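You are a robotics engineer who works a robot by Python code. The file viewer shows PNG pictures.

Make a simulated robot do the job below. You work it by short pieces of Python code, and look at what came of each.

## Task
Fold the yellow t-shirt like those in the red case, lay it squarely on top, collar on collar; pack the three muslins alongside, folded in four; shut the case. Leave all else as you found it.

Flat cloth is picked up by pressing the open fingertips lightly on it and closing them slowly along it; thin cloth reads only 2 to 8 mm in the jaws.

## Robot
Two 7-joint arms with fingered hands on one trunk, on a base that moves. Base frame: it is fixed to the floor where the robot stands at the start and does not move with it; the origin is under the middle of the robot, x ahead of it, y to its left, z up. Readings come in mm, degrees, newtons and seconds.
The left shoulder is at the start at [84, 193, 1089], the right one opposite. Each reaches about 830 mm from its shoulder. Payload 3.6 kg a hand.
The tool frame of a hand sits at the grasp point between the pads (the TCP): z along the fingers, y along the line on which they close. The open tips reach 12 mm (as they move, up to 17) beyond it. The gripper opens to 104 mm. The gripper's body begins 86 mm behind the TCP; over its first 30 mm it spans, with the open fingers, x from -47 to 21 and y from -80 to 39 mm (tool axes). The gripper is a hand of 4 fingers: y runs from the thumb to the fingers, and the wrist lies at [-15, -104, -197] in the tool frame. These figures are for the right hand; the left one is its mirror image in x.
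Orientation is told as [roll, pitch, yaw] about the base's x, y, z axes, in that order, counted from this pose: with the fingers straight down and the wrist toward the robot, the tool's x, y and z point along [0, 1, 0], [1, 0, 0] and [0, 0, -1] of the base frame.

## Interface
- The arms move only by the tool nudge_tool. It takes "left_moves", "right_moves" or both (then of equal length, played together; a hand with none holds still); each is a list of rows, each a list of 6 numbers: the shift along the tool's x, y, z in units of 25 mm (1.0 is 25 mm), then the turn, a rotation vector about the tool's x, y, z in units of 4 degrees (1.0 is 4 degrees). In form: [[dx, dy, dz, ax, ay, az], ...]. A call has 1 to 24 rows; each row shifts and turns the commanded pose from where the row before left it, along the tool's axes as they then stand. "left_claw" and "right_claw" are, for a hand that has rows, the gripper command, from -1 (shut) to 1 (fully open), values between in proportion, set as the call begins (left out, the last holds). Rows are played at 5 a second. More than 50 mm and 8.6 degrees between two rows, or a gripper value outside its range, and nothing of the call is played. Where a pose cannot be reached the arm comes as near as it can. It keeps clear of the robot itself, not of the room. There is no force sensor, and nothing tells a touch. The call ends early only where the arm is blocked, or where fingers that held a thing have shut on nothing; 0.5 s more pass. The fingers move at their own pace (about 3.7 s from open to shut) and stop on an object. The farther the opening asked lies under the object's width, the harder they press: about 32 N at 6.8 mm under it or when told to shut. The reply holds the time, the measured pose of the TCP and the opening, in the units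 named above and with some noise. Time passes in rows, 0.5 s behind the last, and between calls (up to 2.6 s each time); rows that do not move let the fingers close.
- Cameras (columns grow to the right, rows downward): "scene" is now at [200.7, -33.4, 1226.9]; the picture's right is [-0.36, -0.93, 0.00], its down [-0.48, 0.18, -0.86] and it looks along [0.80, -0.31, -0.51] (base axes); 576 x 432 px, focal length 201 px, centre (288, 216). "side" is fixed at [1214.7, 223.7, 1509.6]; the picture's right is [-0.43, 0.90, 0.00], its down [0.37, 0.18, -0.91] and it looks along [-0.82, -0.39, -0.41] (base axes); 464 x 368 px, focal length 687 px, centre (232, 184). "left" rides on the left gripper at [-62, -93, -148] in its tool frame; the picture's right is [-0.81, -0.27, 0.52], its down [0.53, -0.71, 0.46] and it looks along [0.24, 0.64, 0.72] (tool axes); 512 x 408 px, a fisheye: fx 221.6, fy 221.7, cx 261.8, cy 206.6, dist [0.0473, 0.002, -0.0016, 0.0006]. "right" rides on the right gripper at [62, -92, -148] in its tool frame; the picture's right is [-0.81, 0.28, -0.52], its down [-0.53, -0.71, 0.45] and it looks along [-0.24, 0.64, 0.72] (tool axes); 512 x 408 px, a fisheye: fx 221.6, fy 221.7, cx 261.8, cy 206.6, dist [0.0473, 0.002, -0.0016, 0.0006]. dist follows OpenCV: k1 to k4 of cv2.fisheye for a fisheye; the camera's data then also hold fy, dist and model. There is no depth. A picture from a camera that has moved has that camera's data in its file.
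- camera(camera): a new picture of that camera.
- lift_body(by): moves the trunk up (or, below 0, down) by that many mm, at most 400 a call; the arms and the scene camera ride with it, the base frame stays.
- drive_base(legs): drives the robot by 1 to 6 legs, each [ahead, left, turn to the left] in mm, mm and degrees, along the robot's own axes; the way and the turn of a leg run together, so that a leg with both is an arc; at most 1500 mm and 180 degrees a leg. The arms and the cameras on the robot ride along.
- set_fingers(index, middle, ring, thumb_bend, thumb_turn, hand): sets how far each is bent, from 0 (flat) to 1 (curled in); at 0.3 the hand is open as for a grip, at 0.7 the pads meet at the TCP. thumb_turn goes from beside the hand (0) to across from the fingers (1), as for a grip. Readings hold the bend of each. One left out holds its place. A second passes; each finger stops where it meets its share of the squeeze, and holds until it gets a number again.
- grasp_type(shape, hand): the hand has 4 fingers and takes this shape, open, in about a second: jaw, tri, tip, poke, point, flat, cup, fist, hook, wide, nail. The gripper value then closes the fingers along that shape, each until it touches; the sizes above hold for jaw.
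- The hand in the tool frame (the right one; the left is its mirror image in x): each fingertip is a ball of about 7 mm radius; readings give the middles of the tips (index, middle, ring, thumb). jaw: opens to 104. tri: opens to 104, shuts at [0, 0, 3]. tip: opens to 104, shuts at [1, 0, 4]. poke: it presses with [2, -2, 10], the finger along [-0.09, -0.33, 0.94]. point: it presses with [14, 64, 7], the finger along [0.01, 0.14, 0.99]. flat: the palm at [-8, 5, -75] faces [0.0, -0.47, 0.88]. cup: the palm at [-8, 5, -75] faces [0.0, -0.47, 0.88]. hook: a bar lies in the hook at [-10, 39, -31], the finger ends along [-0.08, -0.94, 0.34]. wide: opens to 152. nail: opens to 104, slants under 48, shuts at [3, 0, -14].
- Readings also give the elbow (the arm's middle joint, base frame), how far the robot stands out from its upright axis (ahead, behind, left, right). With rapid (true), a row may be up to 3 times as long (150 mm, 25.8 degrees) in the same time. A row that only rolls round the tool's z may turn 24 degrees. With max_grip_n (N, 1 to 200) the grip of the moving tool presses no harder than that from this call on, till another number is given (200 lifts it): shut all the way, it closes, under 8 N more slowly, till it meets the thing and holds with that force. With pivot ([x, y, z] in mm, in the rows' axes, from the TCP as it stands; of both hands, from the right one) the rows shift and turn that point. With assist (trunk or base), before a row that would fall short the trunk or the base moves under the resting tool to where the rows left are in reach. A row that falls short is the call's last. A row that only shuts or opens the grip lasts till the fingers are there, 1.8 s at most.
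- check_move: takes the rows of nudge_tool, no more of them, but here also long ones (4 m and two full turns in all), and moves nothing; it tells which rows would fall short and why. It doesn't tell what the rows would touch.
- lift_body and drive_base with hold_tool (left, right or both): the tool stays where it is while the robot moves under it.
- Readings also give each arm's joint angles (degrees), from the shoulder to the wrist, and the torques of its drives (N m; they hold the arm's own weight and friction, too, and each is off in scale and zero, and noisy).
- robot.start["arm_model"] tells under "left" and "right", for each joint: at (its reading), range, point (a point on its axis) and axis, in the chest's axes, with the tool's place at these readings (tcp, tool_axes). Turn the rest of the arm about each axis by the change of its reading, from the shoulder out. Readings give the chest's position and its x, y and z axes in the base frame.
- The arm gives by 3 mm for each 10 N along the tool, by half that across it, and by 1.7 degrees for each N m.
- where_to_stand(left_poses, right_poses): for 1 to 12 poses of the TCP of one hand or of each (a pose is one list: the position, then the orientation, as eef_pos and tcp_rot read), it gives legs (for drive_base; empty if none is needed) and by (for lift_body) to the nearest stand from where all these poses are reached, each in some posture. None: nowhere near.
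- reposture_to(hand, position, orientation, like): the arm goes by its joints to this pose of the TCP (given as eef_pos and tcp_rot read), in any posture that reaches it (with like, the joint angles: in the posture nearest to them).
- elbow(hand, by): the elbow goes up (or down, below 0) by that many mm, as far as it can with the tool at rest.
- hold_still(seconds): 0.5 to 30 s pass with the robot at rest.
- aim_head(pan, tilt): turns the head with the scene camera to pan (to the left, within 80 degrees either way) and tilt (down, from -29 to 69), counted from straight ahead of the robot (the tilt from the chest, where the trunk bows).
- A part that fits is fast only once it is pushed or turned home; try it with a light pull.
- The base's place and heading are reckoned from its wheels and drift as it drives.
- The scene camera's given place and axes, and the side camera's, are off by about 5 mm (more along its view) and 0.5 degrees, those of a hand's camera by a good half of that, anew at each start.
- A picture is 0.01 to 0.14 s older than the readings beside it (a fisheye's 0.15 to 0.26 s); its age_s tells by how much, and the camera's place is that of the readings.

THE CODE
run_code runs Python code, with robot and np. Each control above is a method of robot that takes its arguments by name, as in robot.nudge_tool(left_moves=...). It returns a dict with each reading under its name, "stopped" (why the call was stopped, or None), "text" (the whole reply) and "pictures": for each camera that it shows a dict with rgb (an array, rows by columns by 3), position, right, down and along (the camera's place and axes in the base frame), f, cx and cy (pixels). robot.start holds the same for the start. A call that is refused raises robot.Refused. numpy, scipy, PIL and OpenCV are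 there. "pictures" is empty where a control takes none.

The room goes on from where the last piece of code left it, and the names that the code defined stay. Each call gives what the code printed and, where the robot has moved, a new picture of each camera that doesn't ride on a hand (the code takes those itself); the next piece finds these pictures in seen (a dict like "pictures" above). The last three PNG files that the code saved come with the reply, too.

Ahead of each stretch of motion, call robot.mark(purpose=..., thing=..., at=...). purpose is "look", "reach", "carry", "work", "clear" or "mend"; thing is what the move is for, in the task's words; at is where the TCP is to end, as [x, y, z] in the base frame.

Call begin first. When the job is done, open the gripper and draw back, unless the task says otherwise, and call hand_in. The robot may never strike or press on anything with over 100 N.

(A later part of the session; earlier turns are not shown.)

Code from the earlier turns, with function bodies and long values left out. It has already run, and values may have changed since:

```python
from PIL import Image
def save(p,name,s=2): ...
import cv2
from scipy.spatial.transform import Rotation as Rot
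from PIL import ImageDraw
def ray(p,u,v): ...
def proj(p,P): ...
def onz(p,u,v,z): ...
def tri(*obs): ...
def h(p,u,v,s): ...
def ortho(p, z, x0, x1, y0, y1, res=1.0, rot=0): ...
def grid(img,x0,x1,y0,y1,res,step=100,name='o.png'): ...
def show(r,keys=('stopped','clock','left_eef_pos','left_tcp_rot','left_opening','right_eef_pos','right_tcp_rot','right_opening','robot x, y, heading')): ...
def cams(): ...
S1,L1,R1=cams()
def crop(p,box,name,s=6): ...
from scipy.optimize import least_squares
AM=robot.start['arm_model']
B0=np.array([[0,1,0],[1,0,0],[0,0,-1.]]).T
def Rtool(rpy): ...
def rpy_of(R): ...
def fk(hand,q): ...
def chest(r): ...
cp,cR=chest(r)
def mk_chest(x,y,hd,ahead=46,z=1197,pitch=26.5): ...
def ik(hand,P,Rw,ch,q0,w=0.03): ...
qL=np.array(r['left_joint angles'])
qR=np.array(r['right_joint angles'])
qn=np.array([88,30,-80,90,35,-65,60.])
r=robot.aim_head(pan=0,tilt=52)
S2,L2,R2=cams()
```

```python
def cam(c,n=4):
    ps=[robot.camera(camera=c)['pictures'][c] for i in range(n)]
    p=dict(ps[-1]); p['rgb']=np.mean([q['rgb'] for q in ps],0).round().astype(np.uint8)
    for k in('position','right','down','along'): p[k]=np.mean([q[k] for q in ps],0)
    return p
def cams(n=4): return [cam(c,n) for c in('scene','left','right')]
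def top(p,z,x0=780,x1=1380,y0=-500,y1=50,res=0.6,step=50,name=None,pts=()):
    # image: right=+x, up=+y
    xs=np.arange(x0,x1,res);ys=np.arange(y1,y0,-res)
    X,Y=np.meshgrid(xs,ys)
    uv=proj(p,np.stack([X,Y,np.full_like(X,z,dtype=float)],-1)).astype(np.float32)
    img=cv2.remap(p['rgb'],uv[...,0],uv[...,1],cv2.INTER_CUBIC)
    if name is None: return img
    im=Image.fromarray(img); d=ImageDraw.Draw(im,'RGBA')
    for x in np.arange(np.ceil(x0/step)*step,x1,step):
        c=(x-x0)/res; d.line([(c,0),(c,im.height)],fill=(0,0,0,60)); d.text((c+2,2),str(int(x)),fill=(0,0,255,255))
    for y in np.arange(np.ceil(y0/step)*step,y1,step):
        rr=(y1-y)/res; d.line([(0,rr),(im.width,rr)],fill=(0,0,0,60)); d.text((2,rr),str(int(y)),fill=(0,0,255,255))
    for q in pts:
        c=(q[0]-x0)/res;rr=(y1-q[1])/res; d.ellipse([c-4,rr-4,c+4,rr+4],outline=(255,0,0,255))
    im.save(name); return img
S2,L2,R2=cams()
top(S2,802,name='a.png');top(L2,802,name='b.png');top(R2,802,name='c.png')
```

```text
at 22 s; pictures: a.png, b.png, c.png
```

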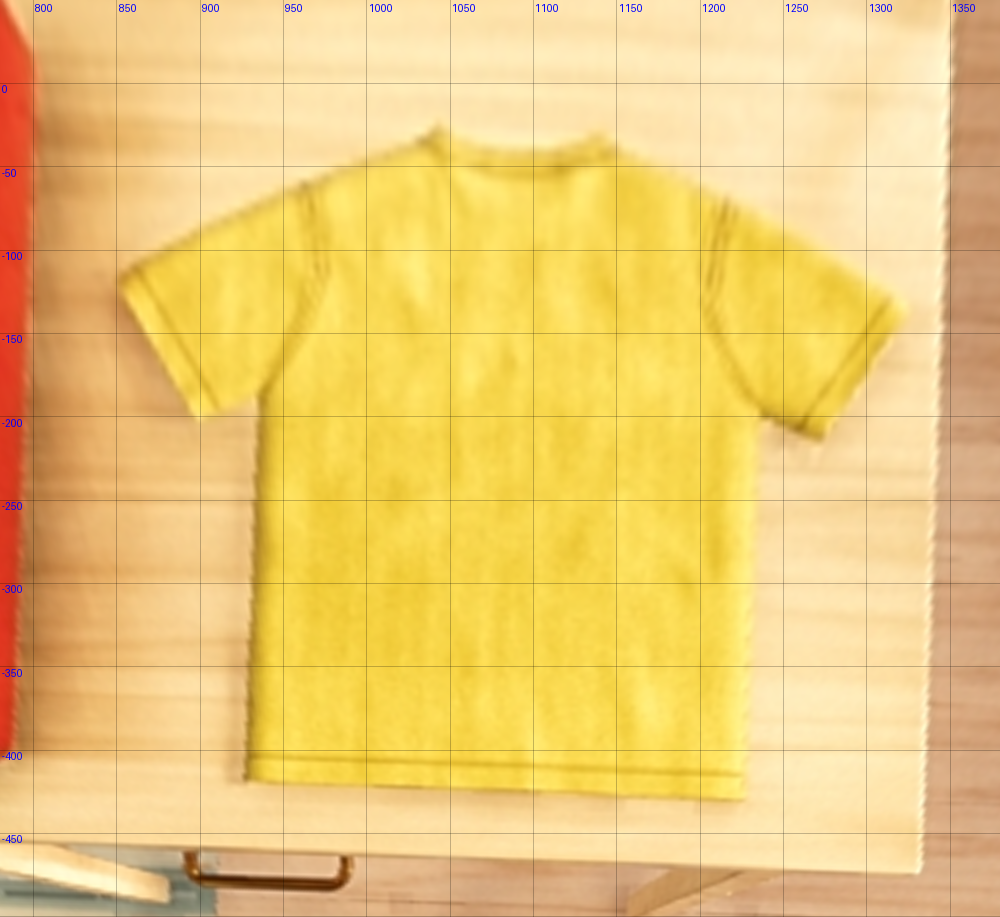

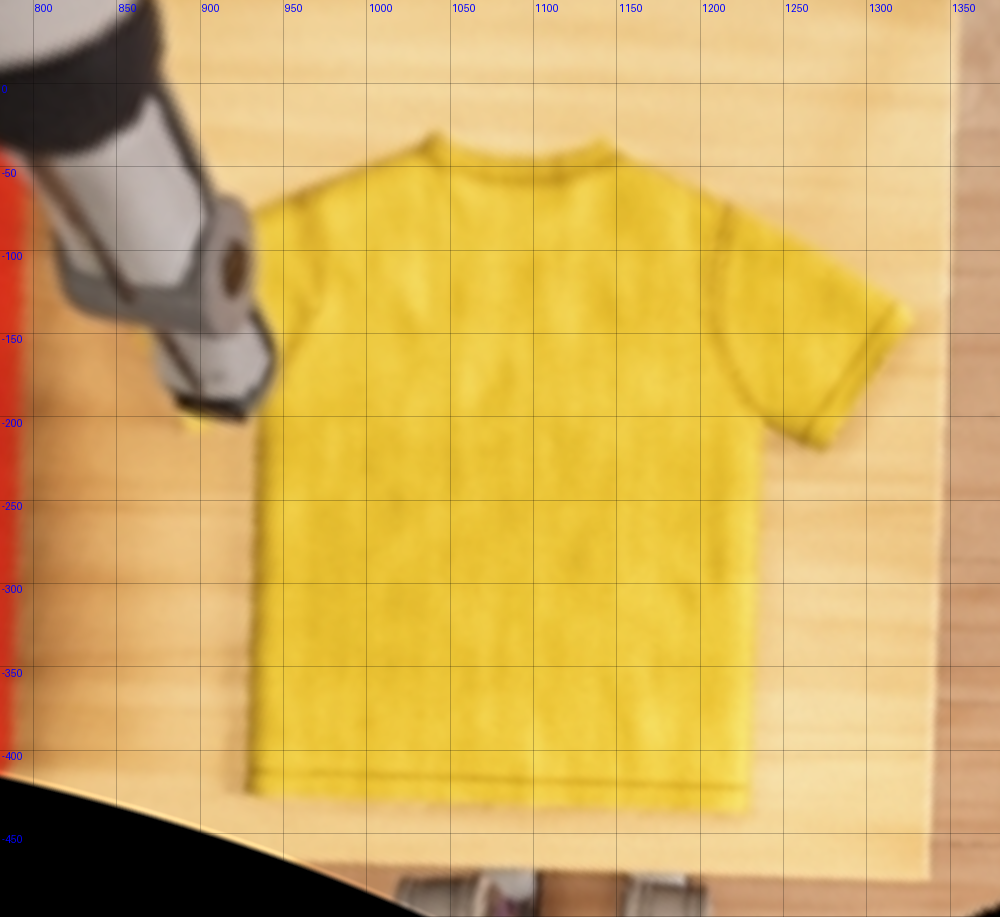

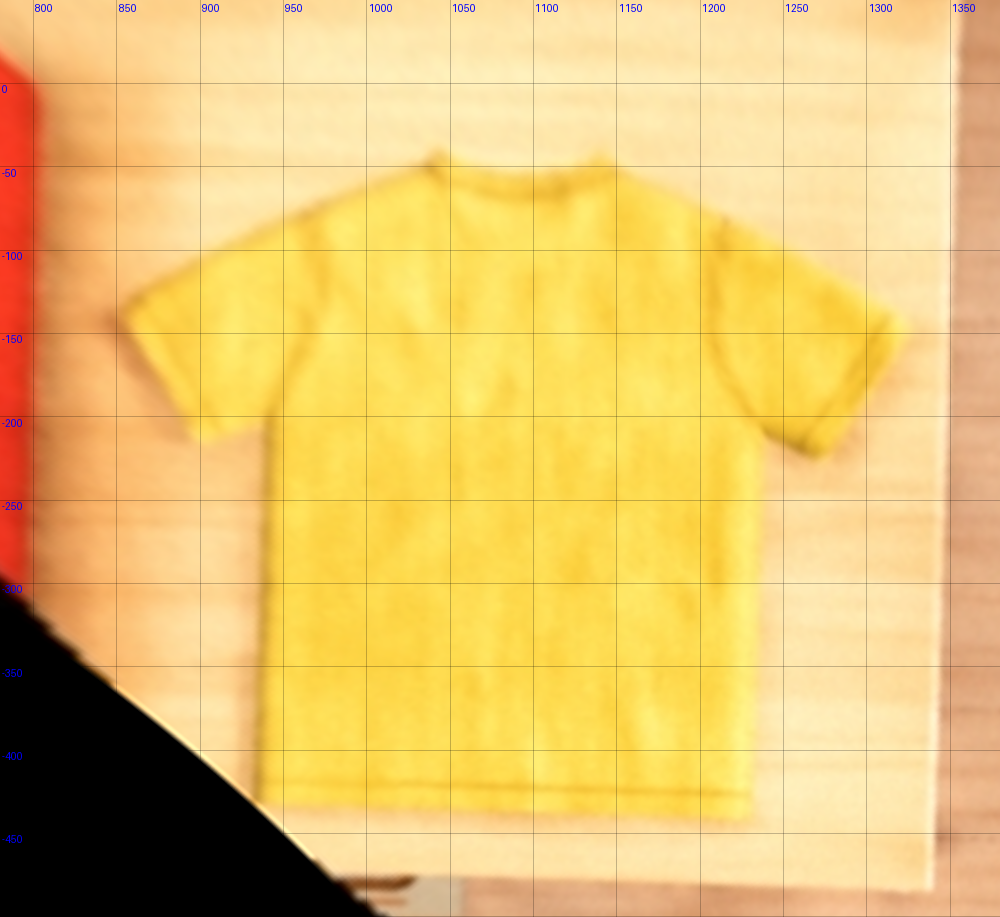

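```python
ims=[]
for p,n in((S2,'a'),(L2,'b'),(S1,'c')):
    top(p,835,480,860,-450,80,0.5,name=n+'.png')
crop(S2,(90,160,220,250),'d.png',10)
W=Image.new('RGB',(760*3,1060))
for i,n in enumerate('abc'): W.paste(Image.open(n+'.png'),(760*i,0))
W.save('e.png')
```

```text
at 22 s; pictures: b.png, c.png, d.png
```

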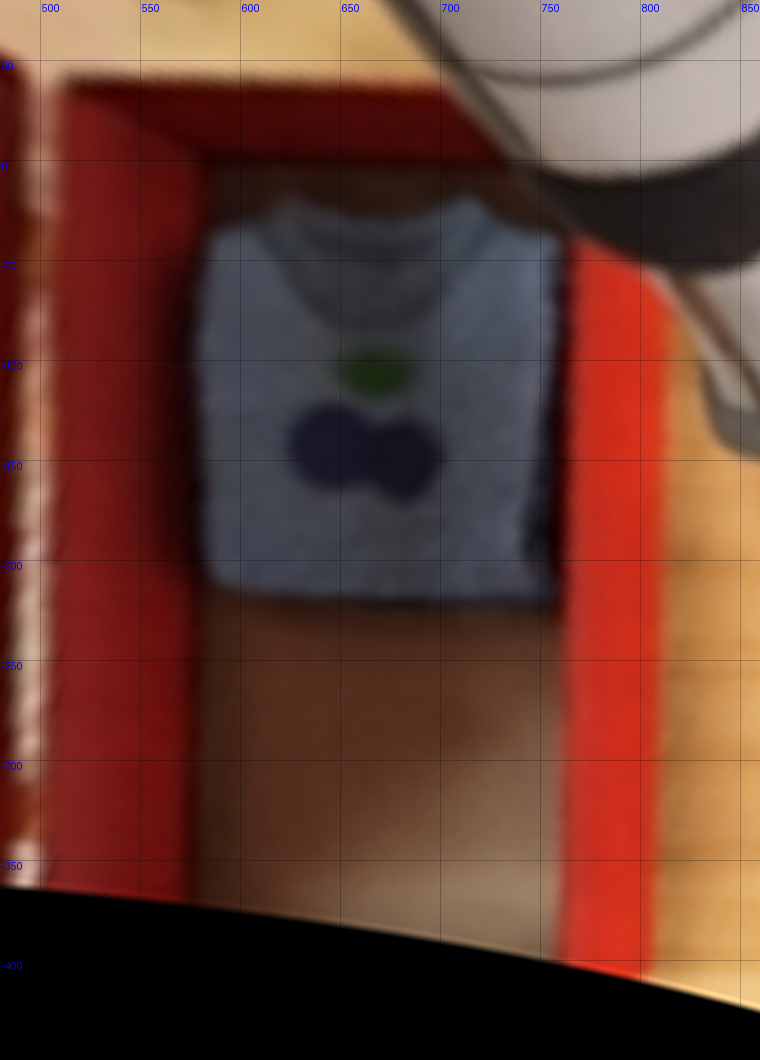

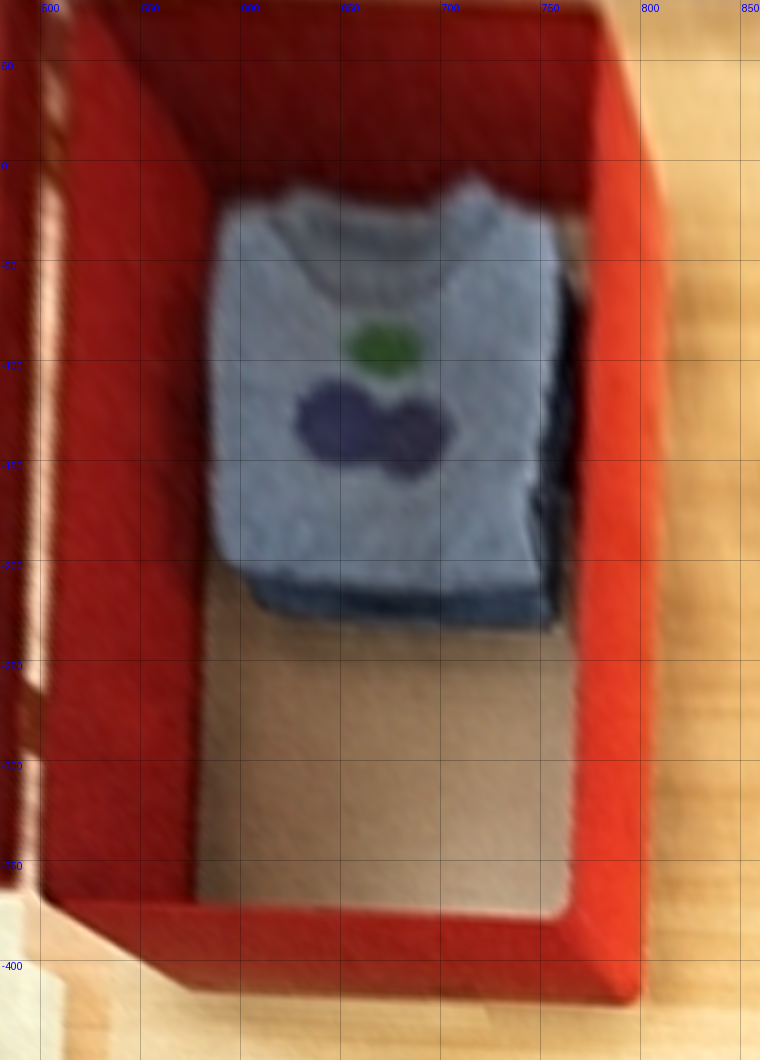

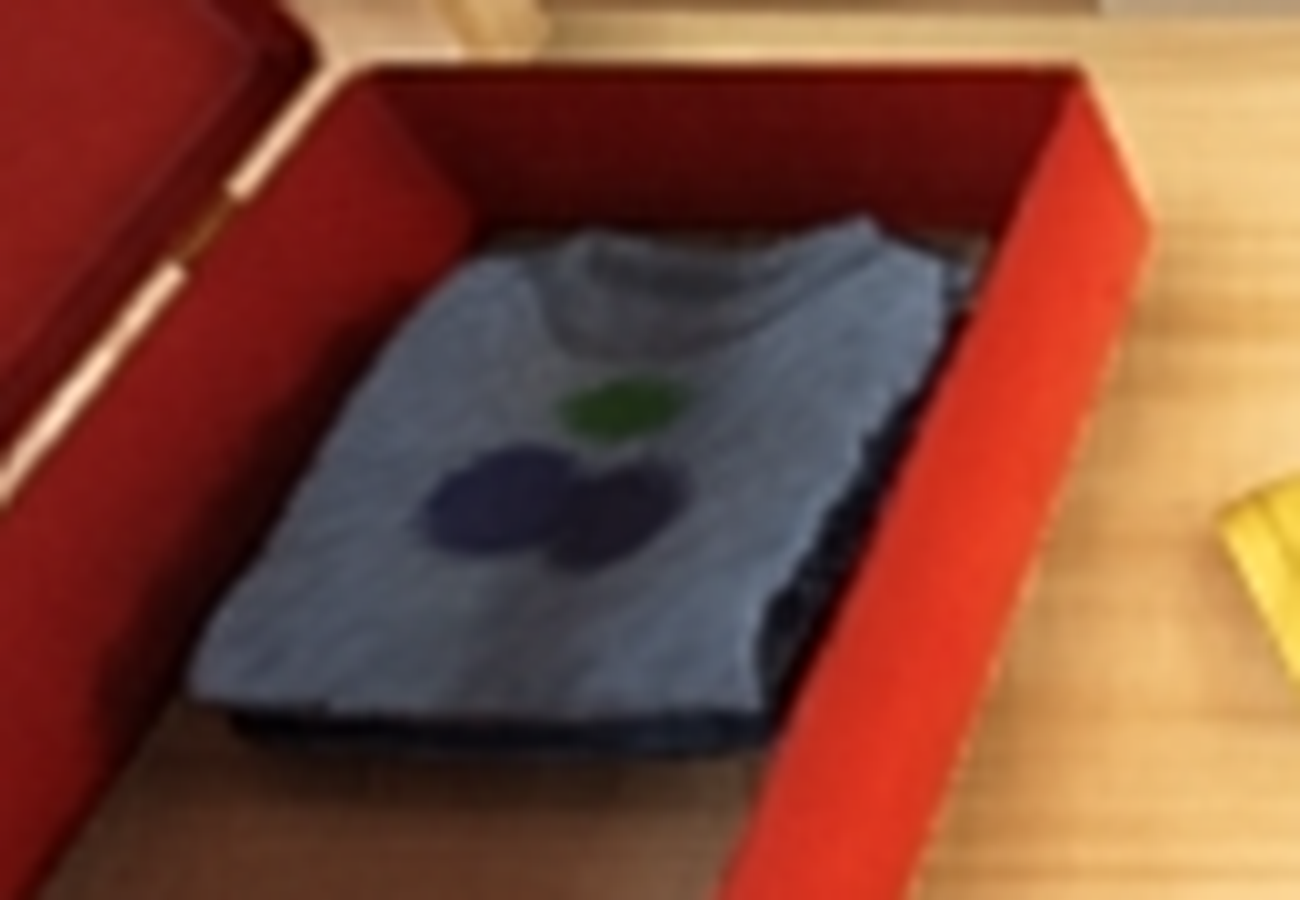

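```python
from scipy.spatial.transform import Slerp
from scipy.interpolate import PchipInterpolator
PHI=-1.75; O=np.array([1078.5,-430,0.])
RT=Rot.from_euler('z',PHI,degrees=True).as_matrix()
def T(u,v,z): return O+RT@np.array([u,v,z],float)
def Ti(P): return RT.T@(np.array(P,float)-O)
def ori(yaw,tv=0,tu=0):
    # yaw: direction thumb->fingers in the table frame; tv: turn about v (+: top leans to +u); tu: turn about u (+: top leans to -v)
    return RT@Rot.from_euler('x',tu,degrees=True).as_matrix()@Rot.from_euler('y',tv,degrees=True).as_matrix()@Rtool([0,0,yaw])
CMD={}; last=r
def sync(r,hands=('left','right')):
    for hd in hands: CMD[hd]=(np.array(r[hd+'_eef_pos'],float),Rtool(r[hd+'_tcp_rot']))
def claw(o): return float(np.clip(o/52-1,-1,1))
def rows_of(hd,poses):
    P,R=CMD[hd]; out=[]
    for P2,R2_ in poses:
        out.append(np.r_[R.T@(P2-P)/25,np.degrees(Rot.from_matrix(R.T@R2_).as_rotvec())/4].tolist()); P,R=P2,R2_
    return out
def path(hd,wps,n,ease=True,ts=None):
    Ps=[CMD[hd][0]]+[np.array(w[0],float) for w in wps]; Rs=[CMD[hd][1]]+[w[1] for w in wps]
    if ts is None:
        d=[max(np.linalg.norm(Ps[i+1]-Ps[i]),5.8*np.degrees(Rot.from_matrix(Rs[i].T@Rs[i+1]).magnitude()),1e-3) for i in range(len(wps))]
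        ts=np.r_[0,np.cumsum(d)]/np.sum(d)
    else: ts=np.r_[0,ts]
    t=np.arange(1,n+1)/n
    if ease: t=0.55*t+0.45*(0.5-0.5*np.cos(np.pi*t))
    t=np.clip(t,0,ts[-1])
    pp=PchipInterpolator(ts,np.array(Ps))(t); rr=Slerp(ts,Rot.from_matrix(np.array(Rs)))(t).as_matrix()
    return list(zip(pp,rr))
def rep(r):
    s='t=%.1f stopped=%s'%(r['clock'],r['stopped'])
    for hd in('left','right'):
        P=np.array(r[hd+'_eef_pos']);R=Rtool(r[hd+'_tcp_rot'])
        s+='\n %s uvz=%s err=%s ang=%.1f open=%s q=%s el=%s\n   tips=%s tq=%s'%(hd,Ti(P),RT.T@(P-CMD[hd][0]),np.degrees(Rot.from_matrix(R.T@CMD[hd][1]).magnitude()),r[hd+'_opening'],r[hd+'_joint angles'],Ti(r[hd+'_elbow']).round(0),r[hd+'_fingertips'],r[hd+'_joint torques'])
    print(s,'\n chest',r['chest position'],r['robot x, y, heading'])
def play(L=None,R=None,lc=None,rc=None,check=False,quiet=False,**kw):
    global last
    a={}
    if L is not None: a['left_moves']=rows_of('left',L)
    if R is not None: a['right_moves']=rows_of('right',R)
    if check:
        print(robot.check_move(**a)['text']); return
    if lc is not None: a['left_claw']=claw(lc)
    if rc is not None: a['right_claw']=claw(rc)
    r=robot.nudge_tool(**a,**kw); last=r
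    if L is not None: CMD['left']=L[-1]
    if R is not None: CMD['right']=R[-1]
    if not quiet or r['stopped']: rep(r)
    if r['stopped']: print(r['text'][:600]); sync(r)
    return r
def repost(hd,P,R,q0=None):
    global last
    q,e,a,el=ik(hd,P,R,chest(last),qn if q0 is None else q0); print('like',q,e,a,Ti(el))
    r=robot.reposture_to(hand=hd,position=list(map(float,P)),orientation=rpy_of(R).tolist(),like=q.tolist()); last=r
    CMD[hd]=(np.array(P,float),R); rep(r); return r
sync(r)
robot.mark(purpose='reach',thing='yellow t-shirt, right hem corner and sleeve',at=T(125,16,812).tolist())
repost('right',T(125,16,920),ori(180))
repost('left',T(189,262,920),ori(0))
S3,L3,R3=cams()
save(S3,'s.png',2);save(L3,'l.png');save(R3,'r.png')
```

```text
like [ 82.6  72.1 -71.5 143.1  87.8 -55.4 -25.3] 0.08269621715794914 0.026412642626594065 [ 489.1  -96.2 1127.6]
t=27.2 stopped=None
 left uvz=[  29.7  215.3 1304.6] err=[ 0.1 -0.1  0. ] ang=0.0 open=103.6 q=[140.6, 10.2, -59.6, 83.6, 72.7, -115.6, 66.1] el=[-215.   75. 1329.]
   tips=[[-5.8, 58.3, 2.5], [10.8, 59.2, 3.5], [27.9, 59.8, -0.3], [0.3, -58.6, 2.0]] tq=[13.11, 0.99, 5.19, -1.3, -0.73, 0.38, 0.25]
 right uvz=[125.   15.8 920.3] err=[-0.  -0.2  0.3] ang=0.1 open=104.0 q=[79.5, 71.9, -68.0, 143.2, 87.7, -56.3, -25.4] el=[ 489.  -98. 1123.]
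   tips=[[5.2, 57.7, 2.5], [-11.1, 59.4, 3.9], [-27.8, 59.4, 0.7], [0.2, -58.4, 2.0]] tq=[7.13, 2.21, 5.88, 2.06, 0.37, 0.56, -0.02] 
 chest [1079.9, -651.0, 1197.0] [1075.7, -698.6, 88.1]
like [ 96.4  -3.8 -67.4  57.4  81.9 -67.7 -37.8] 0.06879925629709524 0.03663236380872816 [-136.6   91.6 1092.3]
t=29.7 stopped=None
 left uvz=[189.4 262.1 919.4] err=[ 0.4  0.1 -0.6] ang=0.2 open=103.6 q=[104.3, -1.8, -83.2, 57.2, 97.8, -58.5, -38.2] el=[-146.  102. 1127.]
   tips=[[-5.8, 58.3, 2.5], [10.8, 59.2, 3.5], [27.9, 59.8, -0.3], [0.3, -58.6, 2.0]] tq=[15.85, -1.53, 6.4, 1.85, 0.12, 0.65, 0.27]
 right uvz=[125.   16.3 920.1] err=[-0.   0.3  0.1] ang=0.1 open=104.0 q=[79.4, 71.8, -68.1, 143.0, 87.7, -56.2, -25.5] el=[ 489.  -98. 1123.]
   tips=[[5.2, 57.7, 2.5], [-11.1, 59.4, 3.9], [-27.8, 59.4, 0.7], [0.2, -58.4, 2.0]] tq=[6.89, 2.4, 5.82, 2.48, 0.46, 0.66, -0.08] 
 chest [1079.8, -651.0, 1197.3] [1075.7, -698.6, 88.1]
at 30 s; pictures: scene, side, s.png, l.png, r.png
```

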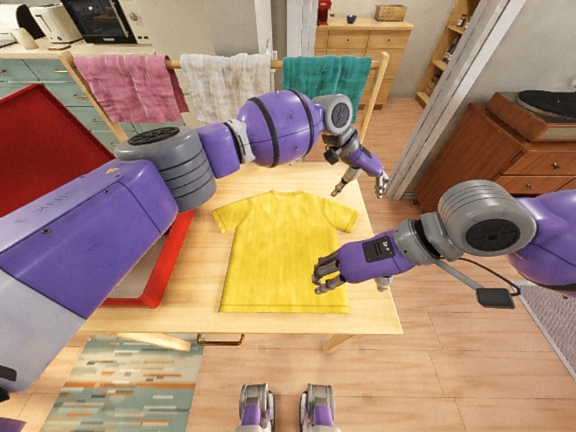

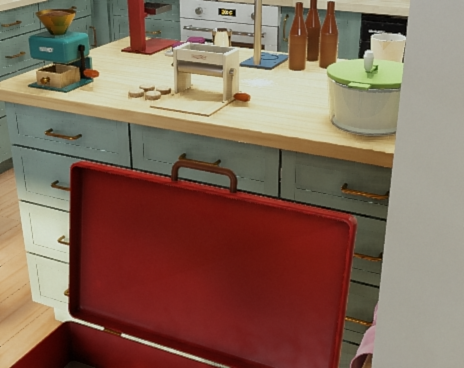

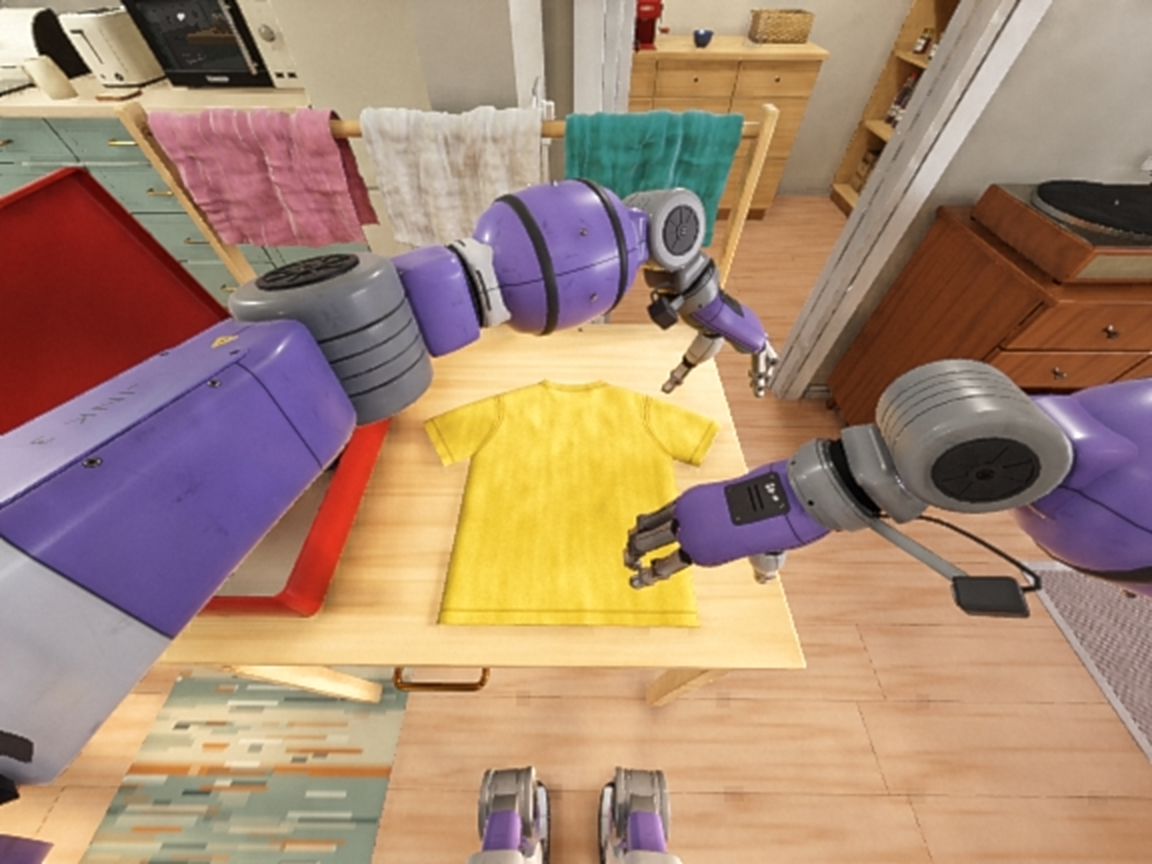

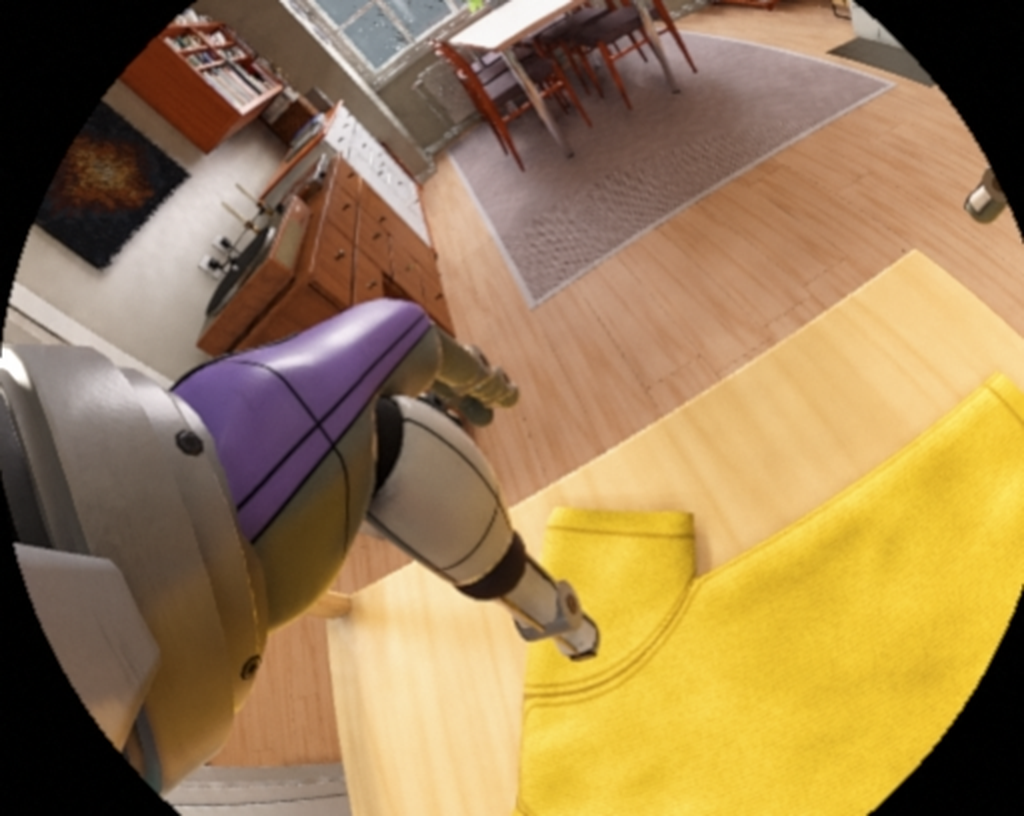

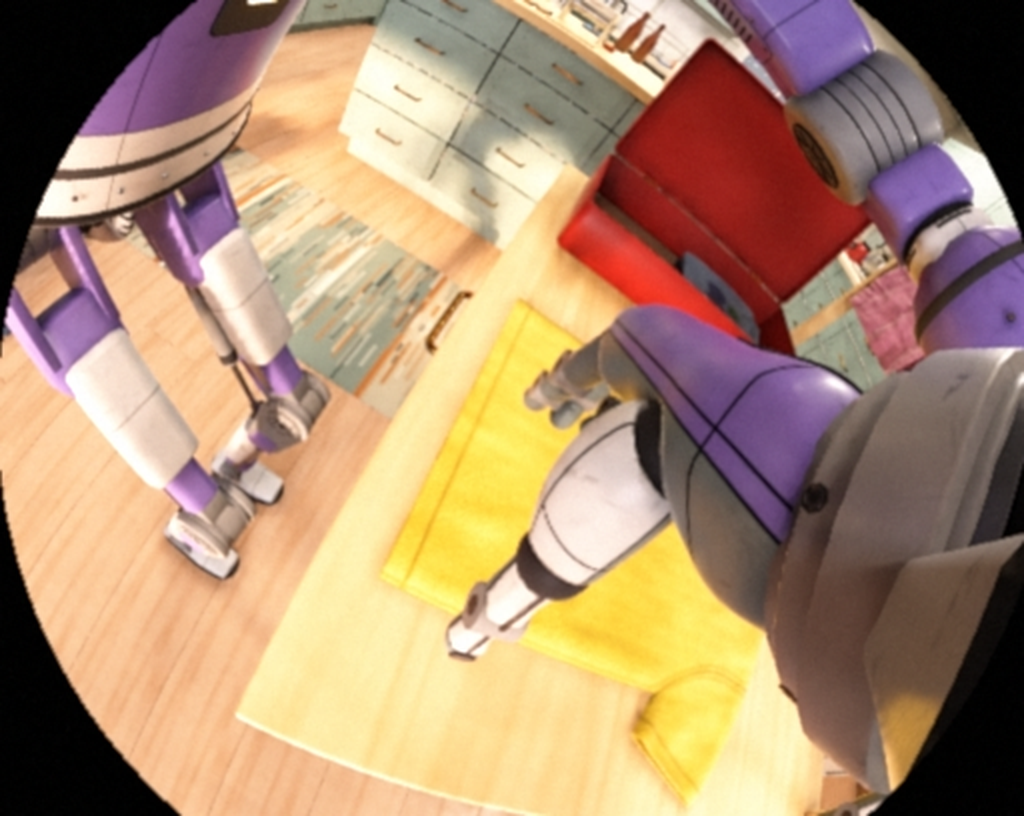

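```python
top(L3,802,name='b.png');top(R3,802,name='c.png')
crop(S3,(310,160,410,300),'d.png',8)
for hd in('left','right'):
    P,R=CMD[hd]
    print(hd,[(proj(S3,P+R@np.array(t))-[310,160]+.5)*8 for t in last[hd+'_fingertips']])
for p,hd in((L3,'left'),(R3,'right')):
    P,R=CMD[hd]
    print(hd,[(proj(p,P+R@np.array(t))+.5)*2 for t in last[hd+'_fingertips']])
```

```text
left [array([567. , 301.5]), array([554.4, 267. ]), array([546.1, 222.5]), array([204.1, 286.5])]
right [array([  86.2, 1079.1]), array([  71.5, 1010.3]), array([ 66.7, 936.6]), array([ 585.2, 1056.7])]
left [array([506.3, 395.9]), array([481. , 413.5]), array([450.7, 427.1]), array([575.7, 631.8])]
right [array([540.9, 397. ]), array([565.8, 413.3]), array([594.5, 427.5]), array([471. , 629.8])]
at 30 s; pictures: b.png, c.png, d.png
```

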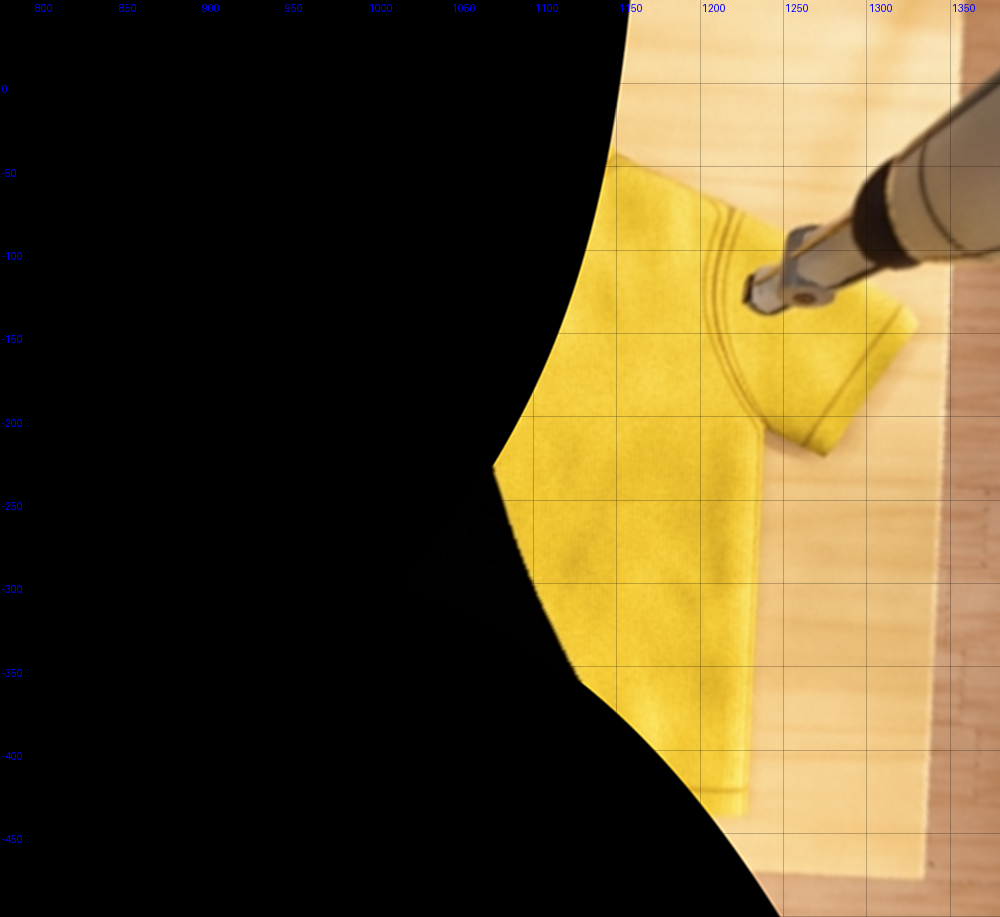

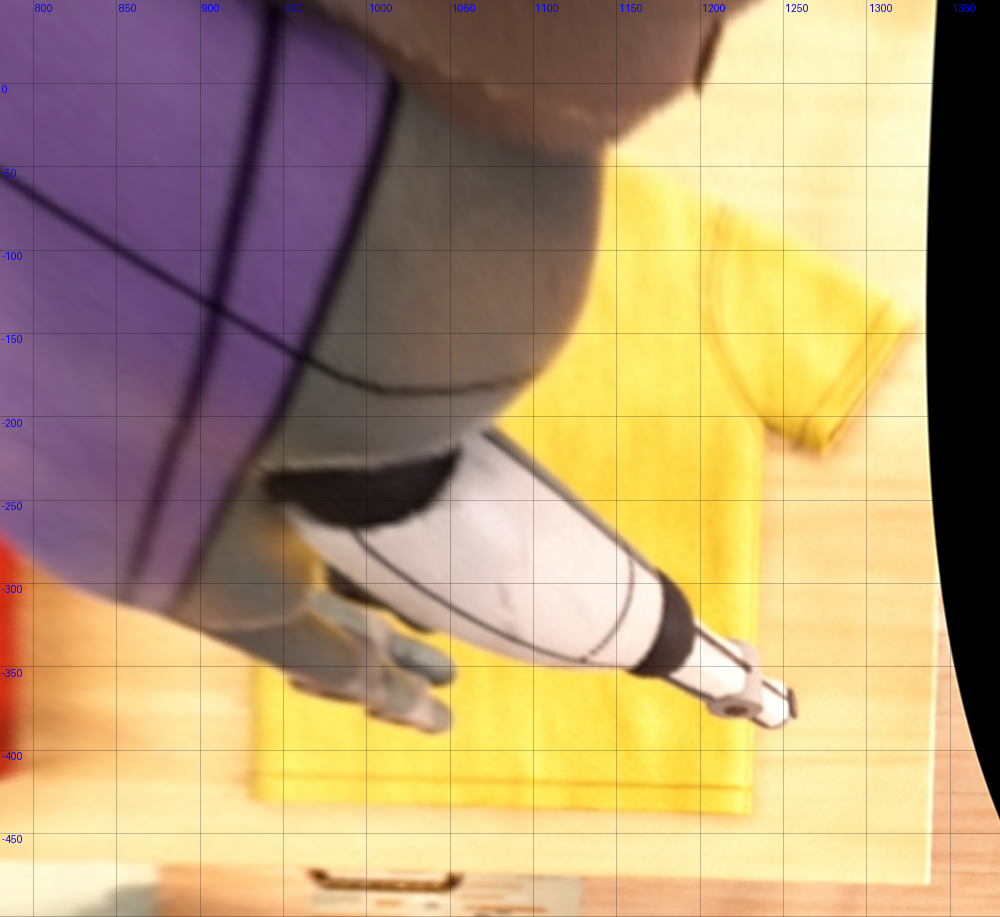

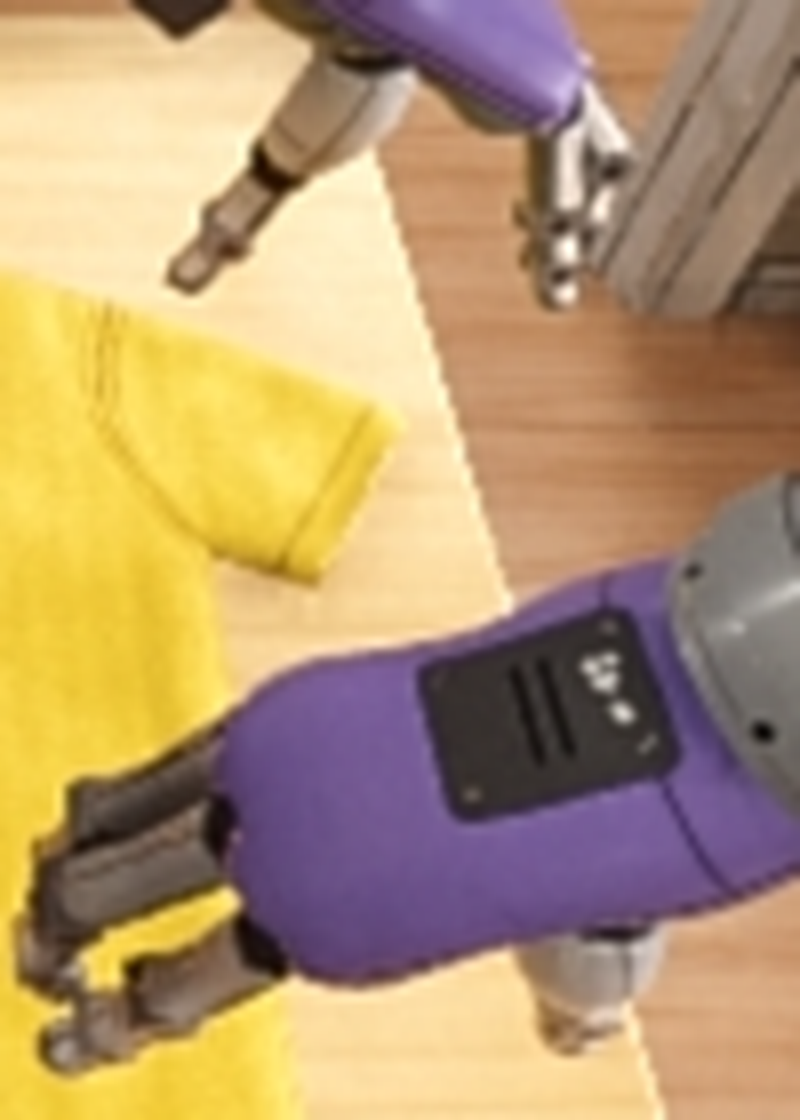

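```python
OB={'S2':dict(hemL=(247,781),hemR=(746,800),tFR=(921,873),sRt=(908,313),sRb=(822,441),aR=(761,410),nL=(438,124),nR=(599,133),sLt=(118,283),sLb=(199,421),hsR=(744,775),ct=(891,297),cb=(804,431)),
'L2':dict(hemL=(249,795),hemR=(749,813),tFR=(930,880),sRt=(915,318),sRb=(824,451),aR=(763,420),nL=(435,131),nR=(602,138),hsR=(748,787),ct=(897,302),cb=(805,443)),
'R2':dict(hemR=(751,820),tFR=(934,891),sRt=(912,325),sRb=(823,459),aR=(765,432),nL=(438,149),nR=(600,153),sLt=(118,312),sLb=(200,444),hsR=(750,795),ct=(895,313),cb=(803,450)),
'L3':dict(hemR=(747,817),tFR=(924,879),sRt=(919,322),sRb=(826,457),aR=(765,426),hsR=(747,790),ct=(902,306),cb=(806,446)),
'R3':dict(hemL=(251,798),hemR=(751,815),tFR=(929,884),sRt=(914,322),sRb=(822,453),aR=(763,420),hsR=(751,789),cb=(803,443))}
PP=dict(S2=S2,L2=L2,R2=R2,L3=L3,R3=R3)
names=list(OB['S2']); obs=[(k,n,proj(PP[k],[780+.6*c,50-.6*rr,802])) for k in OB for n,(c,rr) in OB[k].items()]
def corr(p,x):
    A=np.array([p['right'],p['down'],p['along']]).T; A2=A@Rot.from_rotvec(np.radians(x[3:6])).as_matrix()
    q=dict(p); q['position']=p['position']+A@x[:3]; q['right'],q['down'],q['along']=A2.T; return q
def tipw(hd,i,r=None):
    r=r or last; return np.array(r[hd+'_eef_pos'])+Rtool(r[hd+'_tcp_rot'])@np.array(r[hd+'_fingertips'][i])
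known=[('S',S3,tipw('left',3),np.array([190,271])/8-.5+[310,160],.6),('S',S3,tipw('left',0),np.array([561,288])/8-.5+[310,160],.6),('S',S3,tipw('right',0),np.array([66,1050])/8-.5+[310,160],.8),('S',S3,tipw('right',3),np.array([566,1030])/8-.5+[310,160],1.),
('L',L3,tipw('left',0),np.array([503,392])/2-.5,2),('L',L3,tipw('left',3),np.array([578,637])/2-.5,3),('R',R3,tipw('right',0),np.array([540,397])/2-.5,2),('R',R3,tipw('right',3),np.array([466,636])/2-.5,3)]
ix={'S':0,'L':6,'R':12}
def f(x):
    X=x[18:].reshape(-1,3); res=[]
    C={k:corr(PP[k],x[ix[k[0]]:ix[k[0]]+6]) for k in PP}
    for k,n,uv in obs: res+=list((proj(C[k],X[names.index(n)])-uv)/0.6)
    for c,p,P,uv,s in known: res+=list((proj(corr(p,x[ix[c]:ix[c]+6]),P)-uv)/s)
    res+=list(x[:18]/np.array([3,3,5,.35,.35,.35]+[2,2,3,.2,.2,.2]*2))
    zs=np.array([X[i,2] for i,n in enumerate(names) if n!='tFR']); res+=list((zs-zs.mean())/2)
    return np.array(res)
x0=np.r_[np.zeros(18),np.array([[780+.6*OB['S2'][n][0],50-.6*OB['S2'][n][1],802] for n in names]).ravel()]
s=least_squares(f,x0,loss='soft_l1'); CAL={k:s.x[i:i+6] for k,i in ix.items()}
print({k:v.round(2).tolist() for k,v in CAL.items()},np.sqrt(np.mean(s.fun**2)))
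for n,X in zip(names,s.x[18:].reshape(-1,3)): print(n,X,Ti(X))
```

```text
{'S': [1.16, 3.42, -6.16, -0.21, 0.02, -0.02], 'L': [-0.12, 0.92, 2.73, -0.17, 0.19, -0.03], 'R': [0.7, -0.91, -0.05, -0.03, 0.16, 0.4]} 0.5503767411019682
hemL [ 929.6 -427.1  803.6] [-148.9   -1.7  803.6]
hemR [1228.8 -438.6  801.4] [150.5  -4.  801.4]
tFR [1337.8 -481.3  794.5] [260.7 -43.3 794.5]
sRt [1328.9 -143.5  802.3] [241.5 294.  802.3]
sRb [1273.9 -223.3  803.7] [189.  212.5 803.7]
aR [1238.2 -205.   803.9] [152.8 229.8 803.9]
nL [1042.9  -32.8  802.8] [-47.7 396.  802.8]
nR [1140.9  -36.6  802.6] [ 50.4 395.1 802.6]
sLt [ 851.6 -129.8  803.5] [-235.9  293.1  803.5]
sLb [ 899.9 -210.6  803.1] [-185.2  213.9  803.1]
hsR [1228.6 -423.   800.7] [149.8  11.6 800.7]
ct [1318.2 -134.5  803.1] [230.6 302.7 803.1]
cb [1262.4 -217.2  803.4] [177.3 218.4 803.4]
at 30 s; pictures: none, as the robot has not moved
```

```python
_cam=cam
def cam(c,n=3): return corr(_cam(c,n),CAL[c[0].upper()])
def cams(n=3): return [cam(c,n) for c in('scene','left','right')]
S2c=corr(S2,CAL['S'])
r=play(L=path('left',[(T(190,262,822),ori(0))],12),R=path('right',[(T(124,14,822),ori(180))],12),lc=34,rc=34)
S,L,R=cams(); save(L,'l.png');save(R,'r.png')
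```

```text
t=32.5 stopped=None
 left uvz=[190.2 262.1 821.9] err=[ 0.2  0.1 -0.1] ang=0.1 open=33.7 q=[94.1, -6.3, -83.1, 45.4, 94.9, -53.5, -49.0] el=[-121.   82. 1075.]
   tips=[[-6.1, 24.6, 4.6], [10.4, 23.6, 3.8], [27.6, 25.0, -0.1], [-0.3, -25.0, 3.0]] tq=[15.58, -3.67, 4.95, 2.65, 0.21, 0.53, 0.23]
 right uvz=[124.2  14.5 821.6] err=[ 0.2  0.5 -0.4] ang=0.2 open=34.6 q=[67.1, 67.6, -75.3, 134.0, 73.9, -47.0, -31.7] el=[ 479. -102. 1083.]
   tips=[[6.3, 24.5, 3.7], [-11.0, 23.9, 3.3], [-26.3, 24.3, 0.2], [0.1, -23.5, 3.2]] tq=[6.24, 3.17, 5.47, 4.36, 0.38, 0.67, -0.09] 
 chest [1079.9, -650.9, 1197.3] [1075.7, -698.6, 88.1]
at 33 s; pictures: scene, side, l.png, r.png
```

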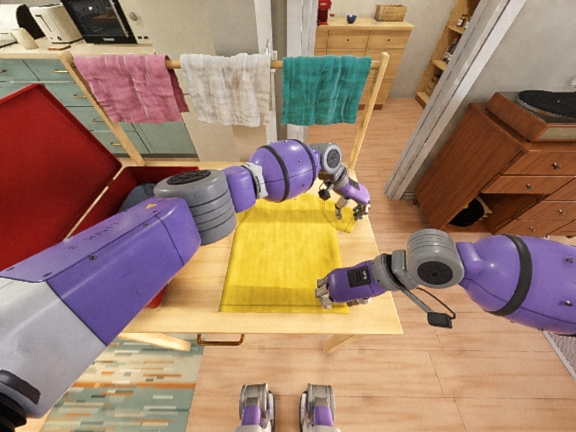

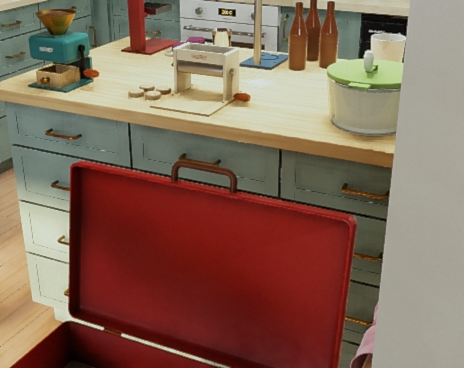

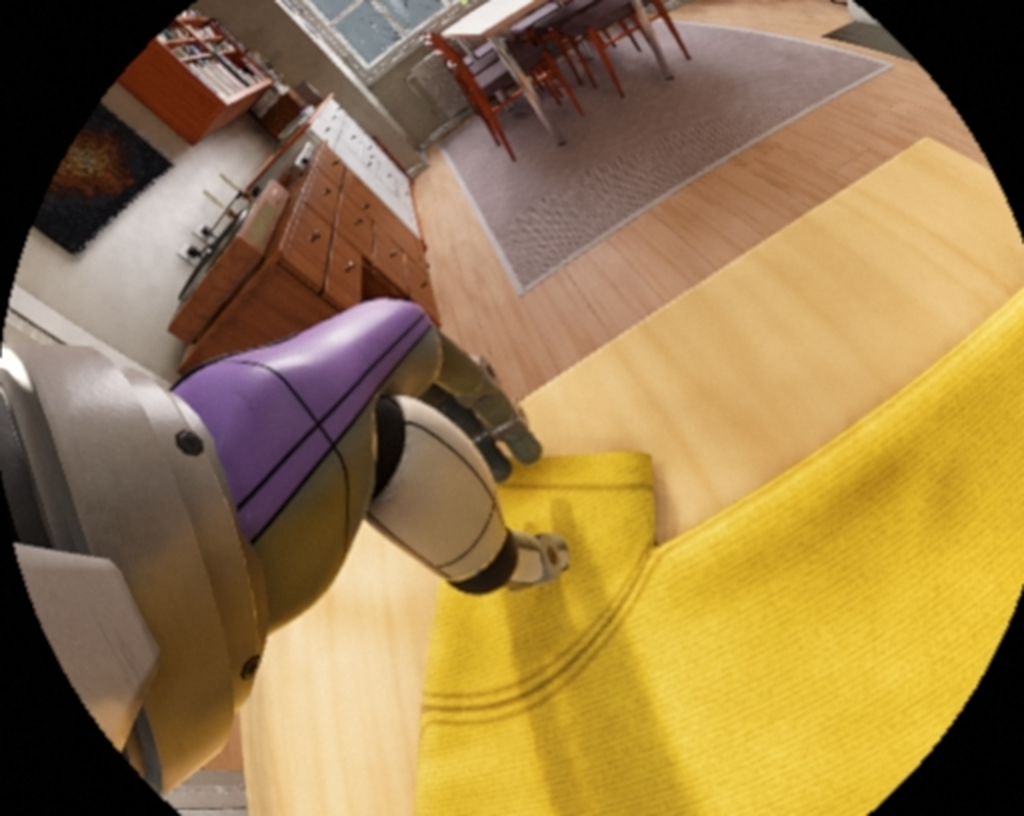

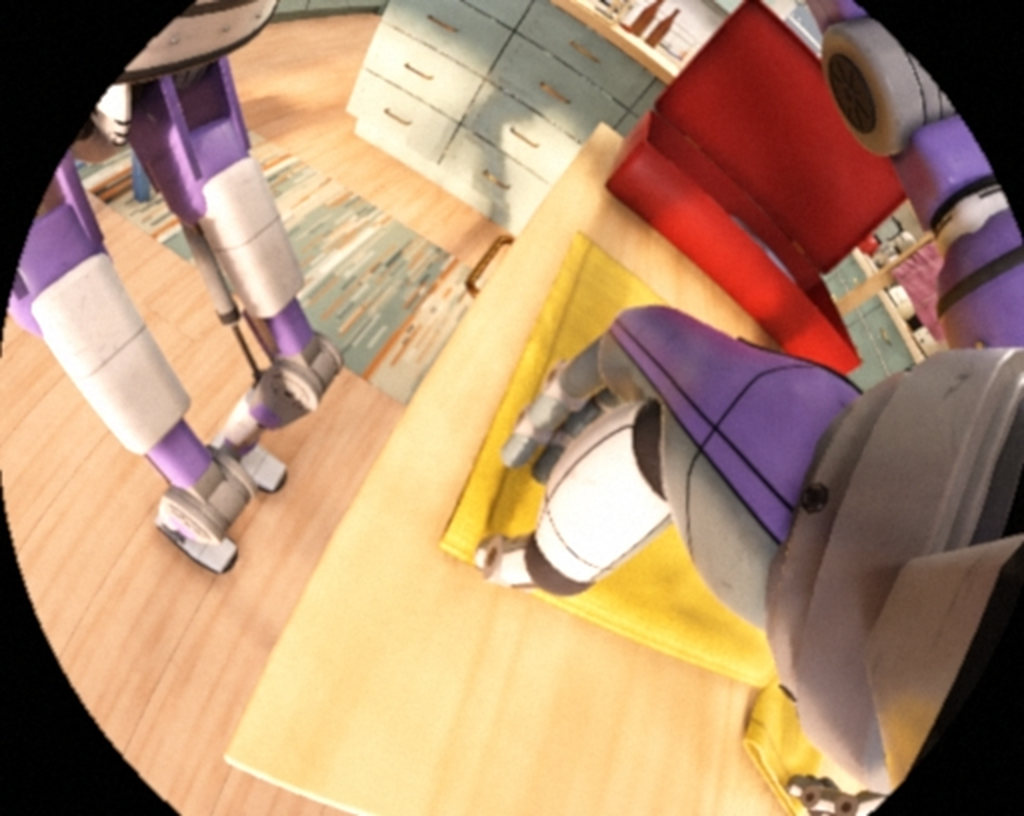

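```python
def jac(hd,r):
    q=np.array(r[hd+'_joint angles'],float); cp,cR=chest(r); p0=fk(hd,q)[0]
    return np.array([cR@(fk(hd,q+np.eye(7)[i]*0.1)[0]-p0)/np.radians(0.1)/1000 for i in range(7)]).T
def dF(r0,r1):
    for hd in('left','right'):
        J=jac(hd,r1); dt=np.array(r1[hd+'_joint torques'])-r0[hd+'_joint torques']
        print(hd,'ext force uvz',-RT.T@np.linalg.lstsq(J.T,dt,rcond=None)[0],'bend',r1[hd+'_bend'])
r0=last
r=play(L=path('left',[(T(190,262,809),ori(0))],3),R=path('right',[(T(124,14,809),ori(180))],3)); dF(r0,r)
S,L,R=cams(); crop(L,(180,170,360,320),'l.png',5);crop(R,(190,170,370,320),'r.png',5)
```

```text
t=33.6 stopped=None
 left uvz=[191.  262.  813.2] err=[ 1.  -0.   4.2] ang=0.3 open=34.3 q=[93.0, -7.3, -82.6, 43.1, 95.0, -53.1, -51.0] el=[-116.   79. 1070.]
   tips=[[-6.4, 23.2, 3.9], [10.4, 23.6, 3.8], [27.6, 25.0, -0.1], [-0.2, -25.4, 2.6]] tq=[12.83, -2.58, 2.63, 2.09, -0.33, 0.05, 0.22]
 right uvz=[122.4  14.3 813.3] err=[-1.6  0.3  4.3] ang=0.6 open=35.0 q=[66.1, 67.0, -75.7, 132.7, 73.4, -45.7, -32.8] el=[ 477. -103. 1079.]
   tips=[[6.0, 21.5, 4.0], [-10.6, 22.5, 3.1], [-26.3, 24.3, 0.2], [0.1, -25.7, 2.9]] tq=[4.44, 4.04, 3.08, 2.35, -0.23, -0.15, -0.13] 
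 chest [1079.5, -651.8, 1197.5] [1075.7, -698.6, 88.1]
left ext force uvz [1.  1.  5.5] bend [0.57, 0.57, 0.57, 0.57, 1.0]
right ext force uvz [-0.8  0.4  8.7] bend [0.58, 0.58, 0.57, 0.56, 1.0]
at 34 s; pictures: scene, side, l.png, r.png
```

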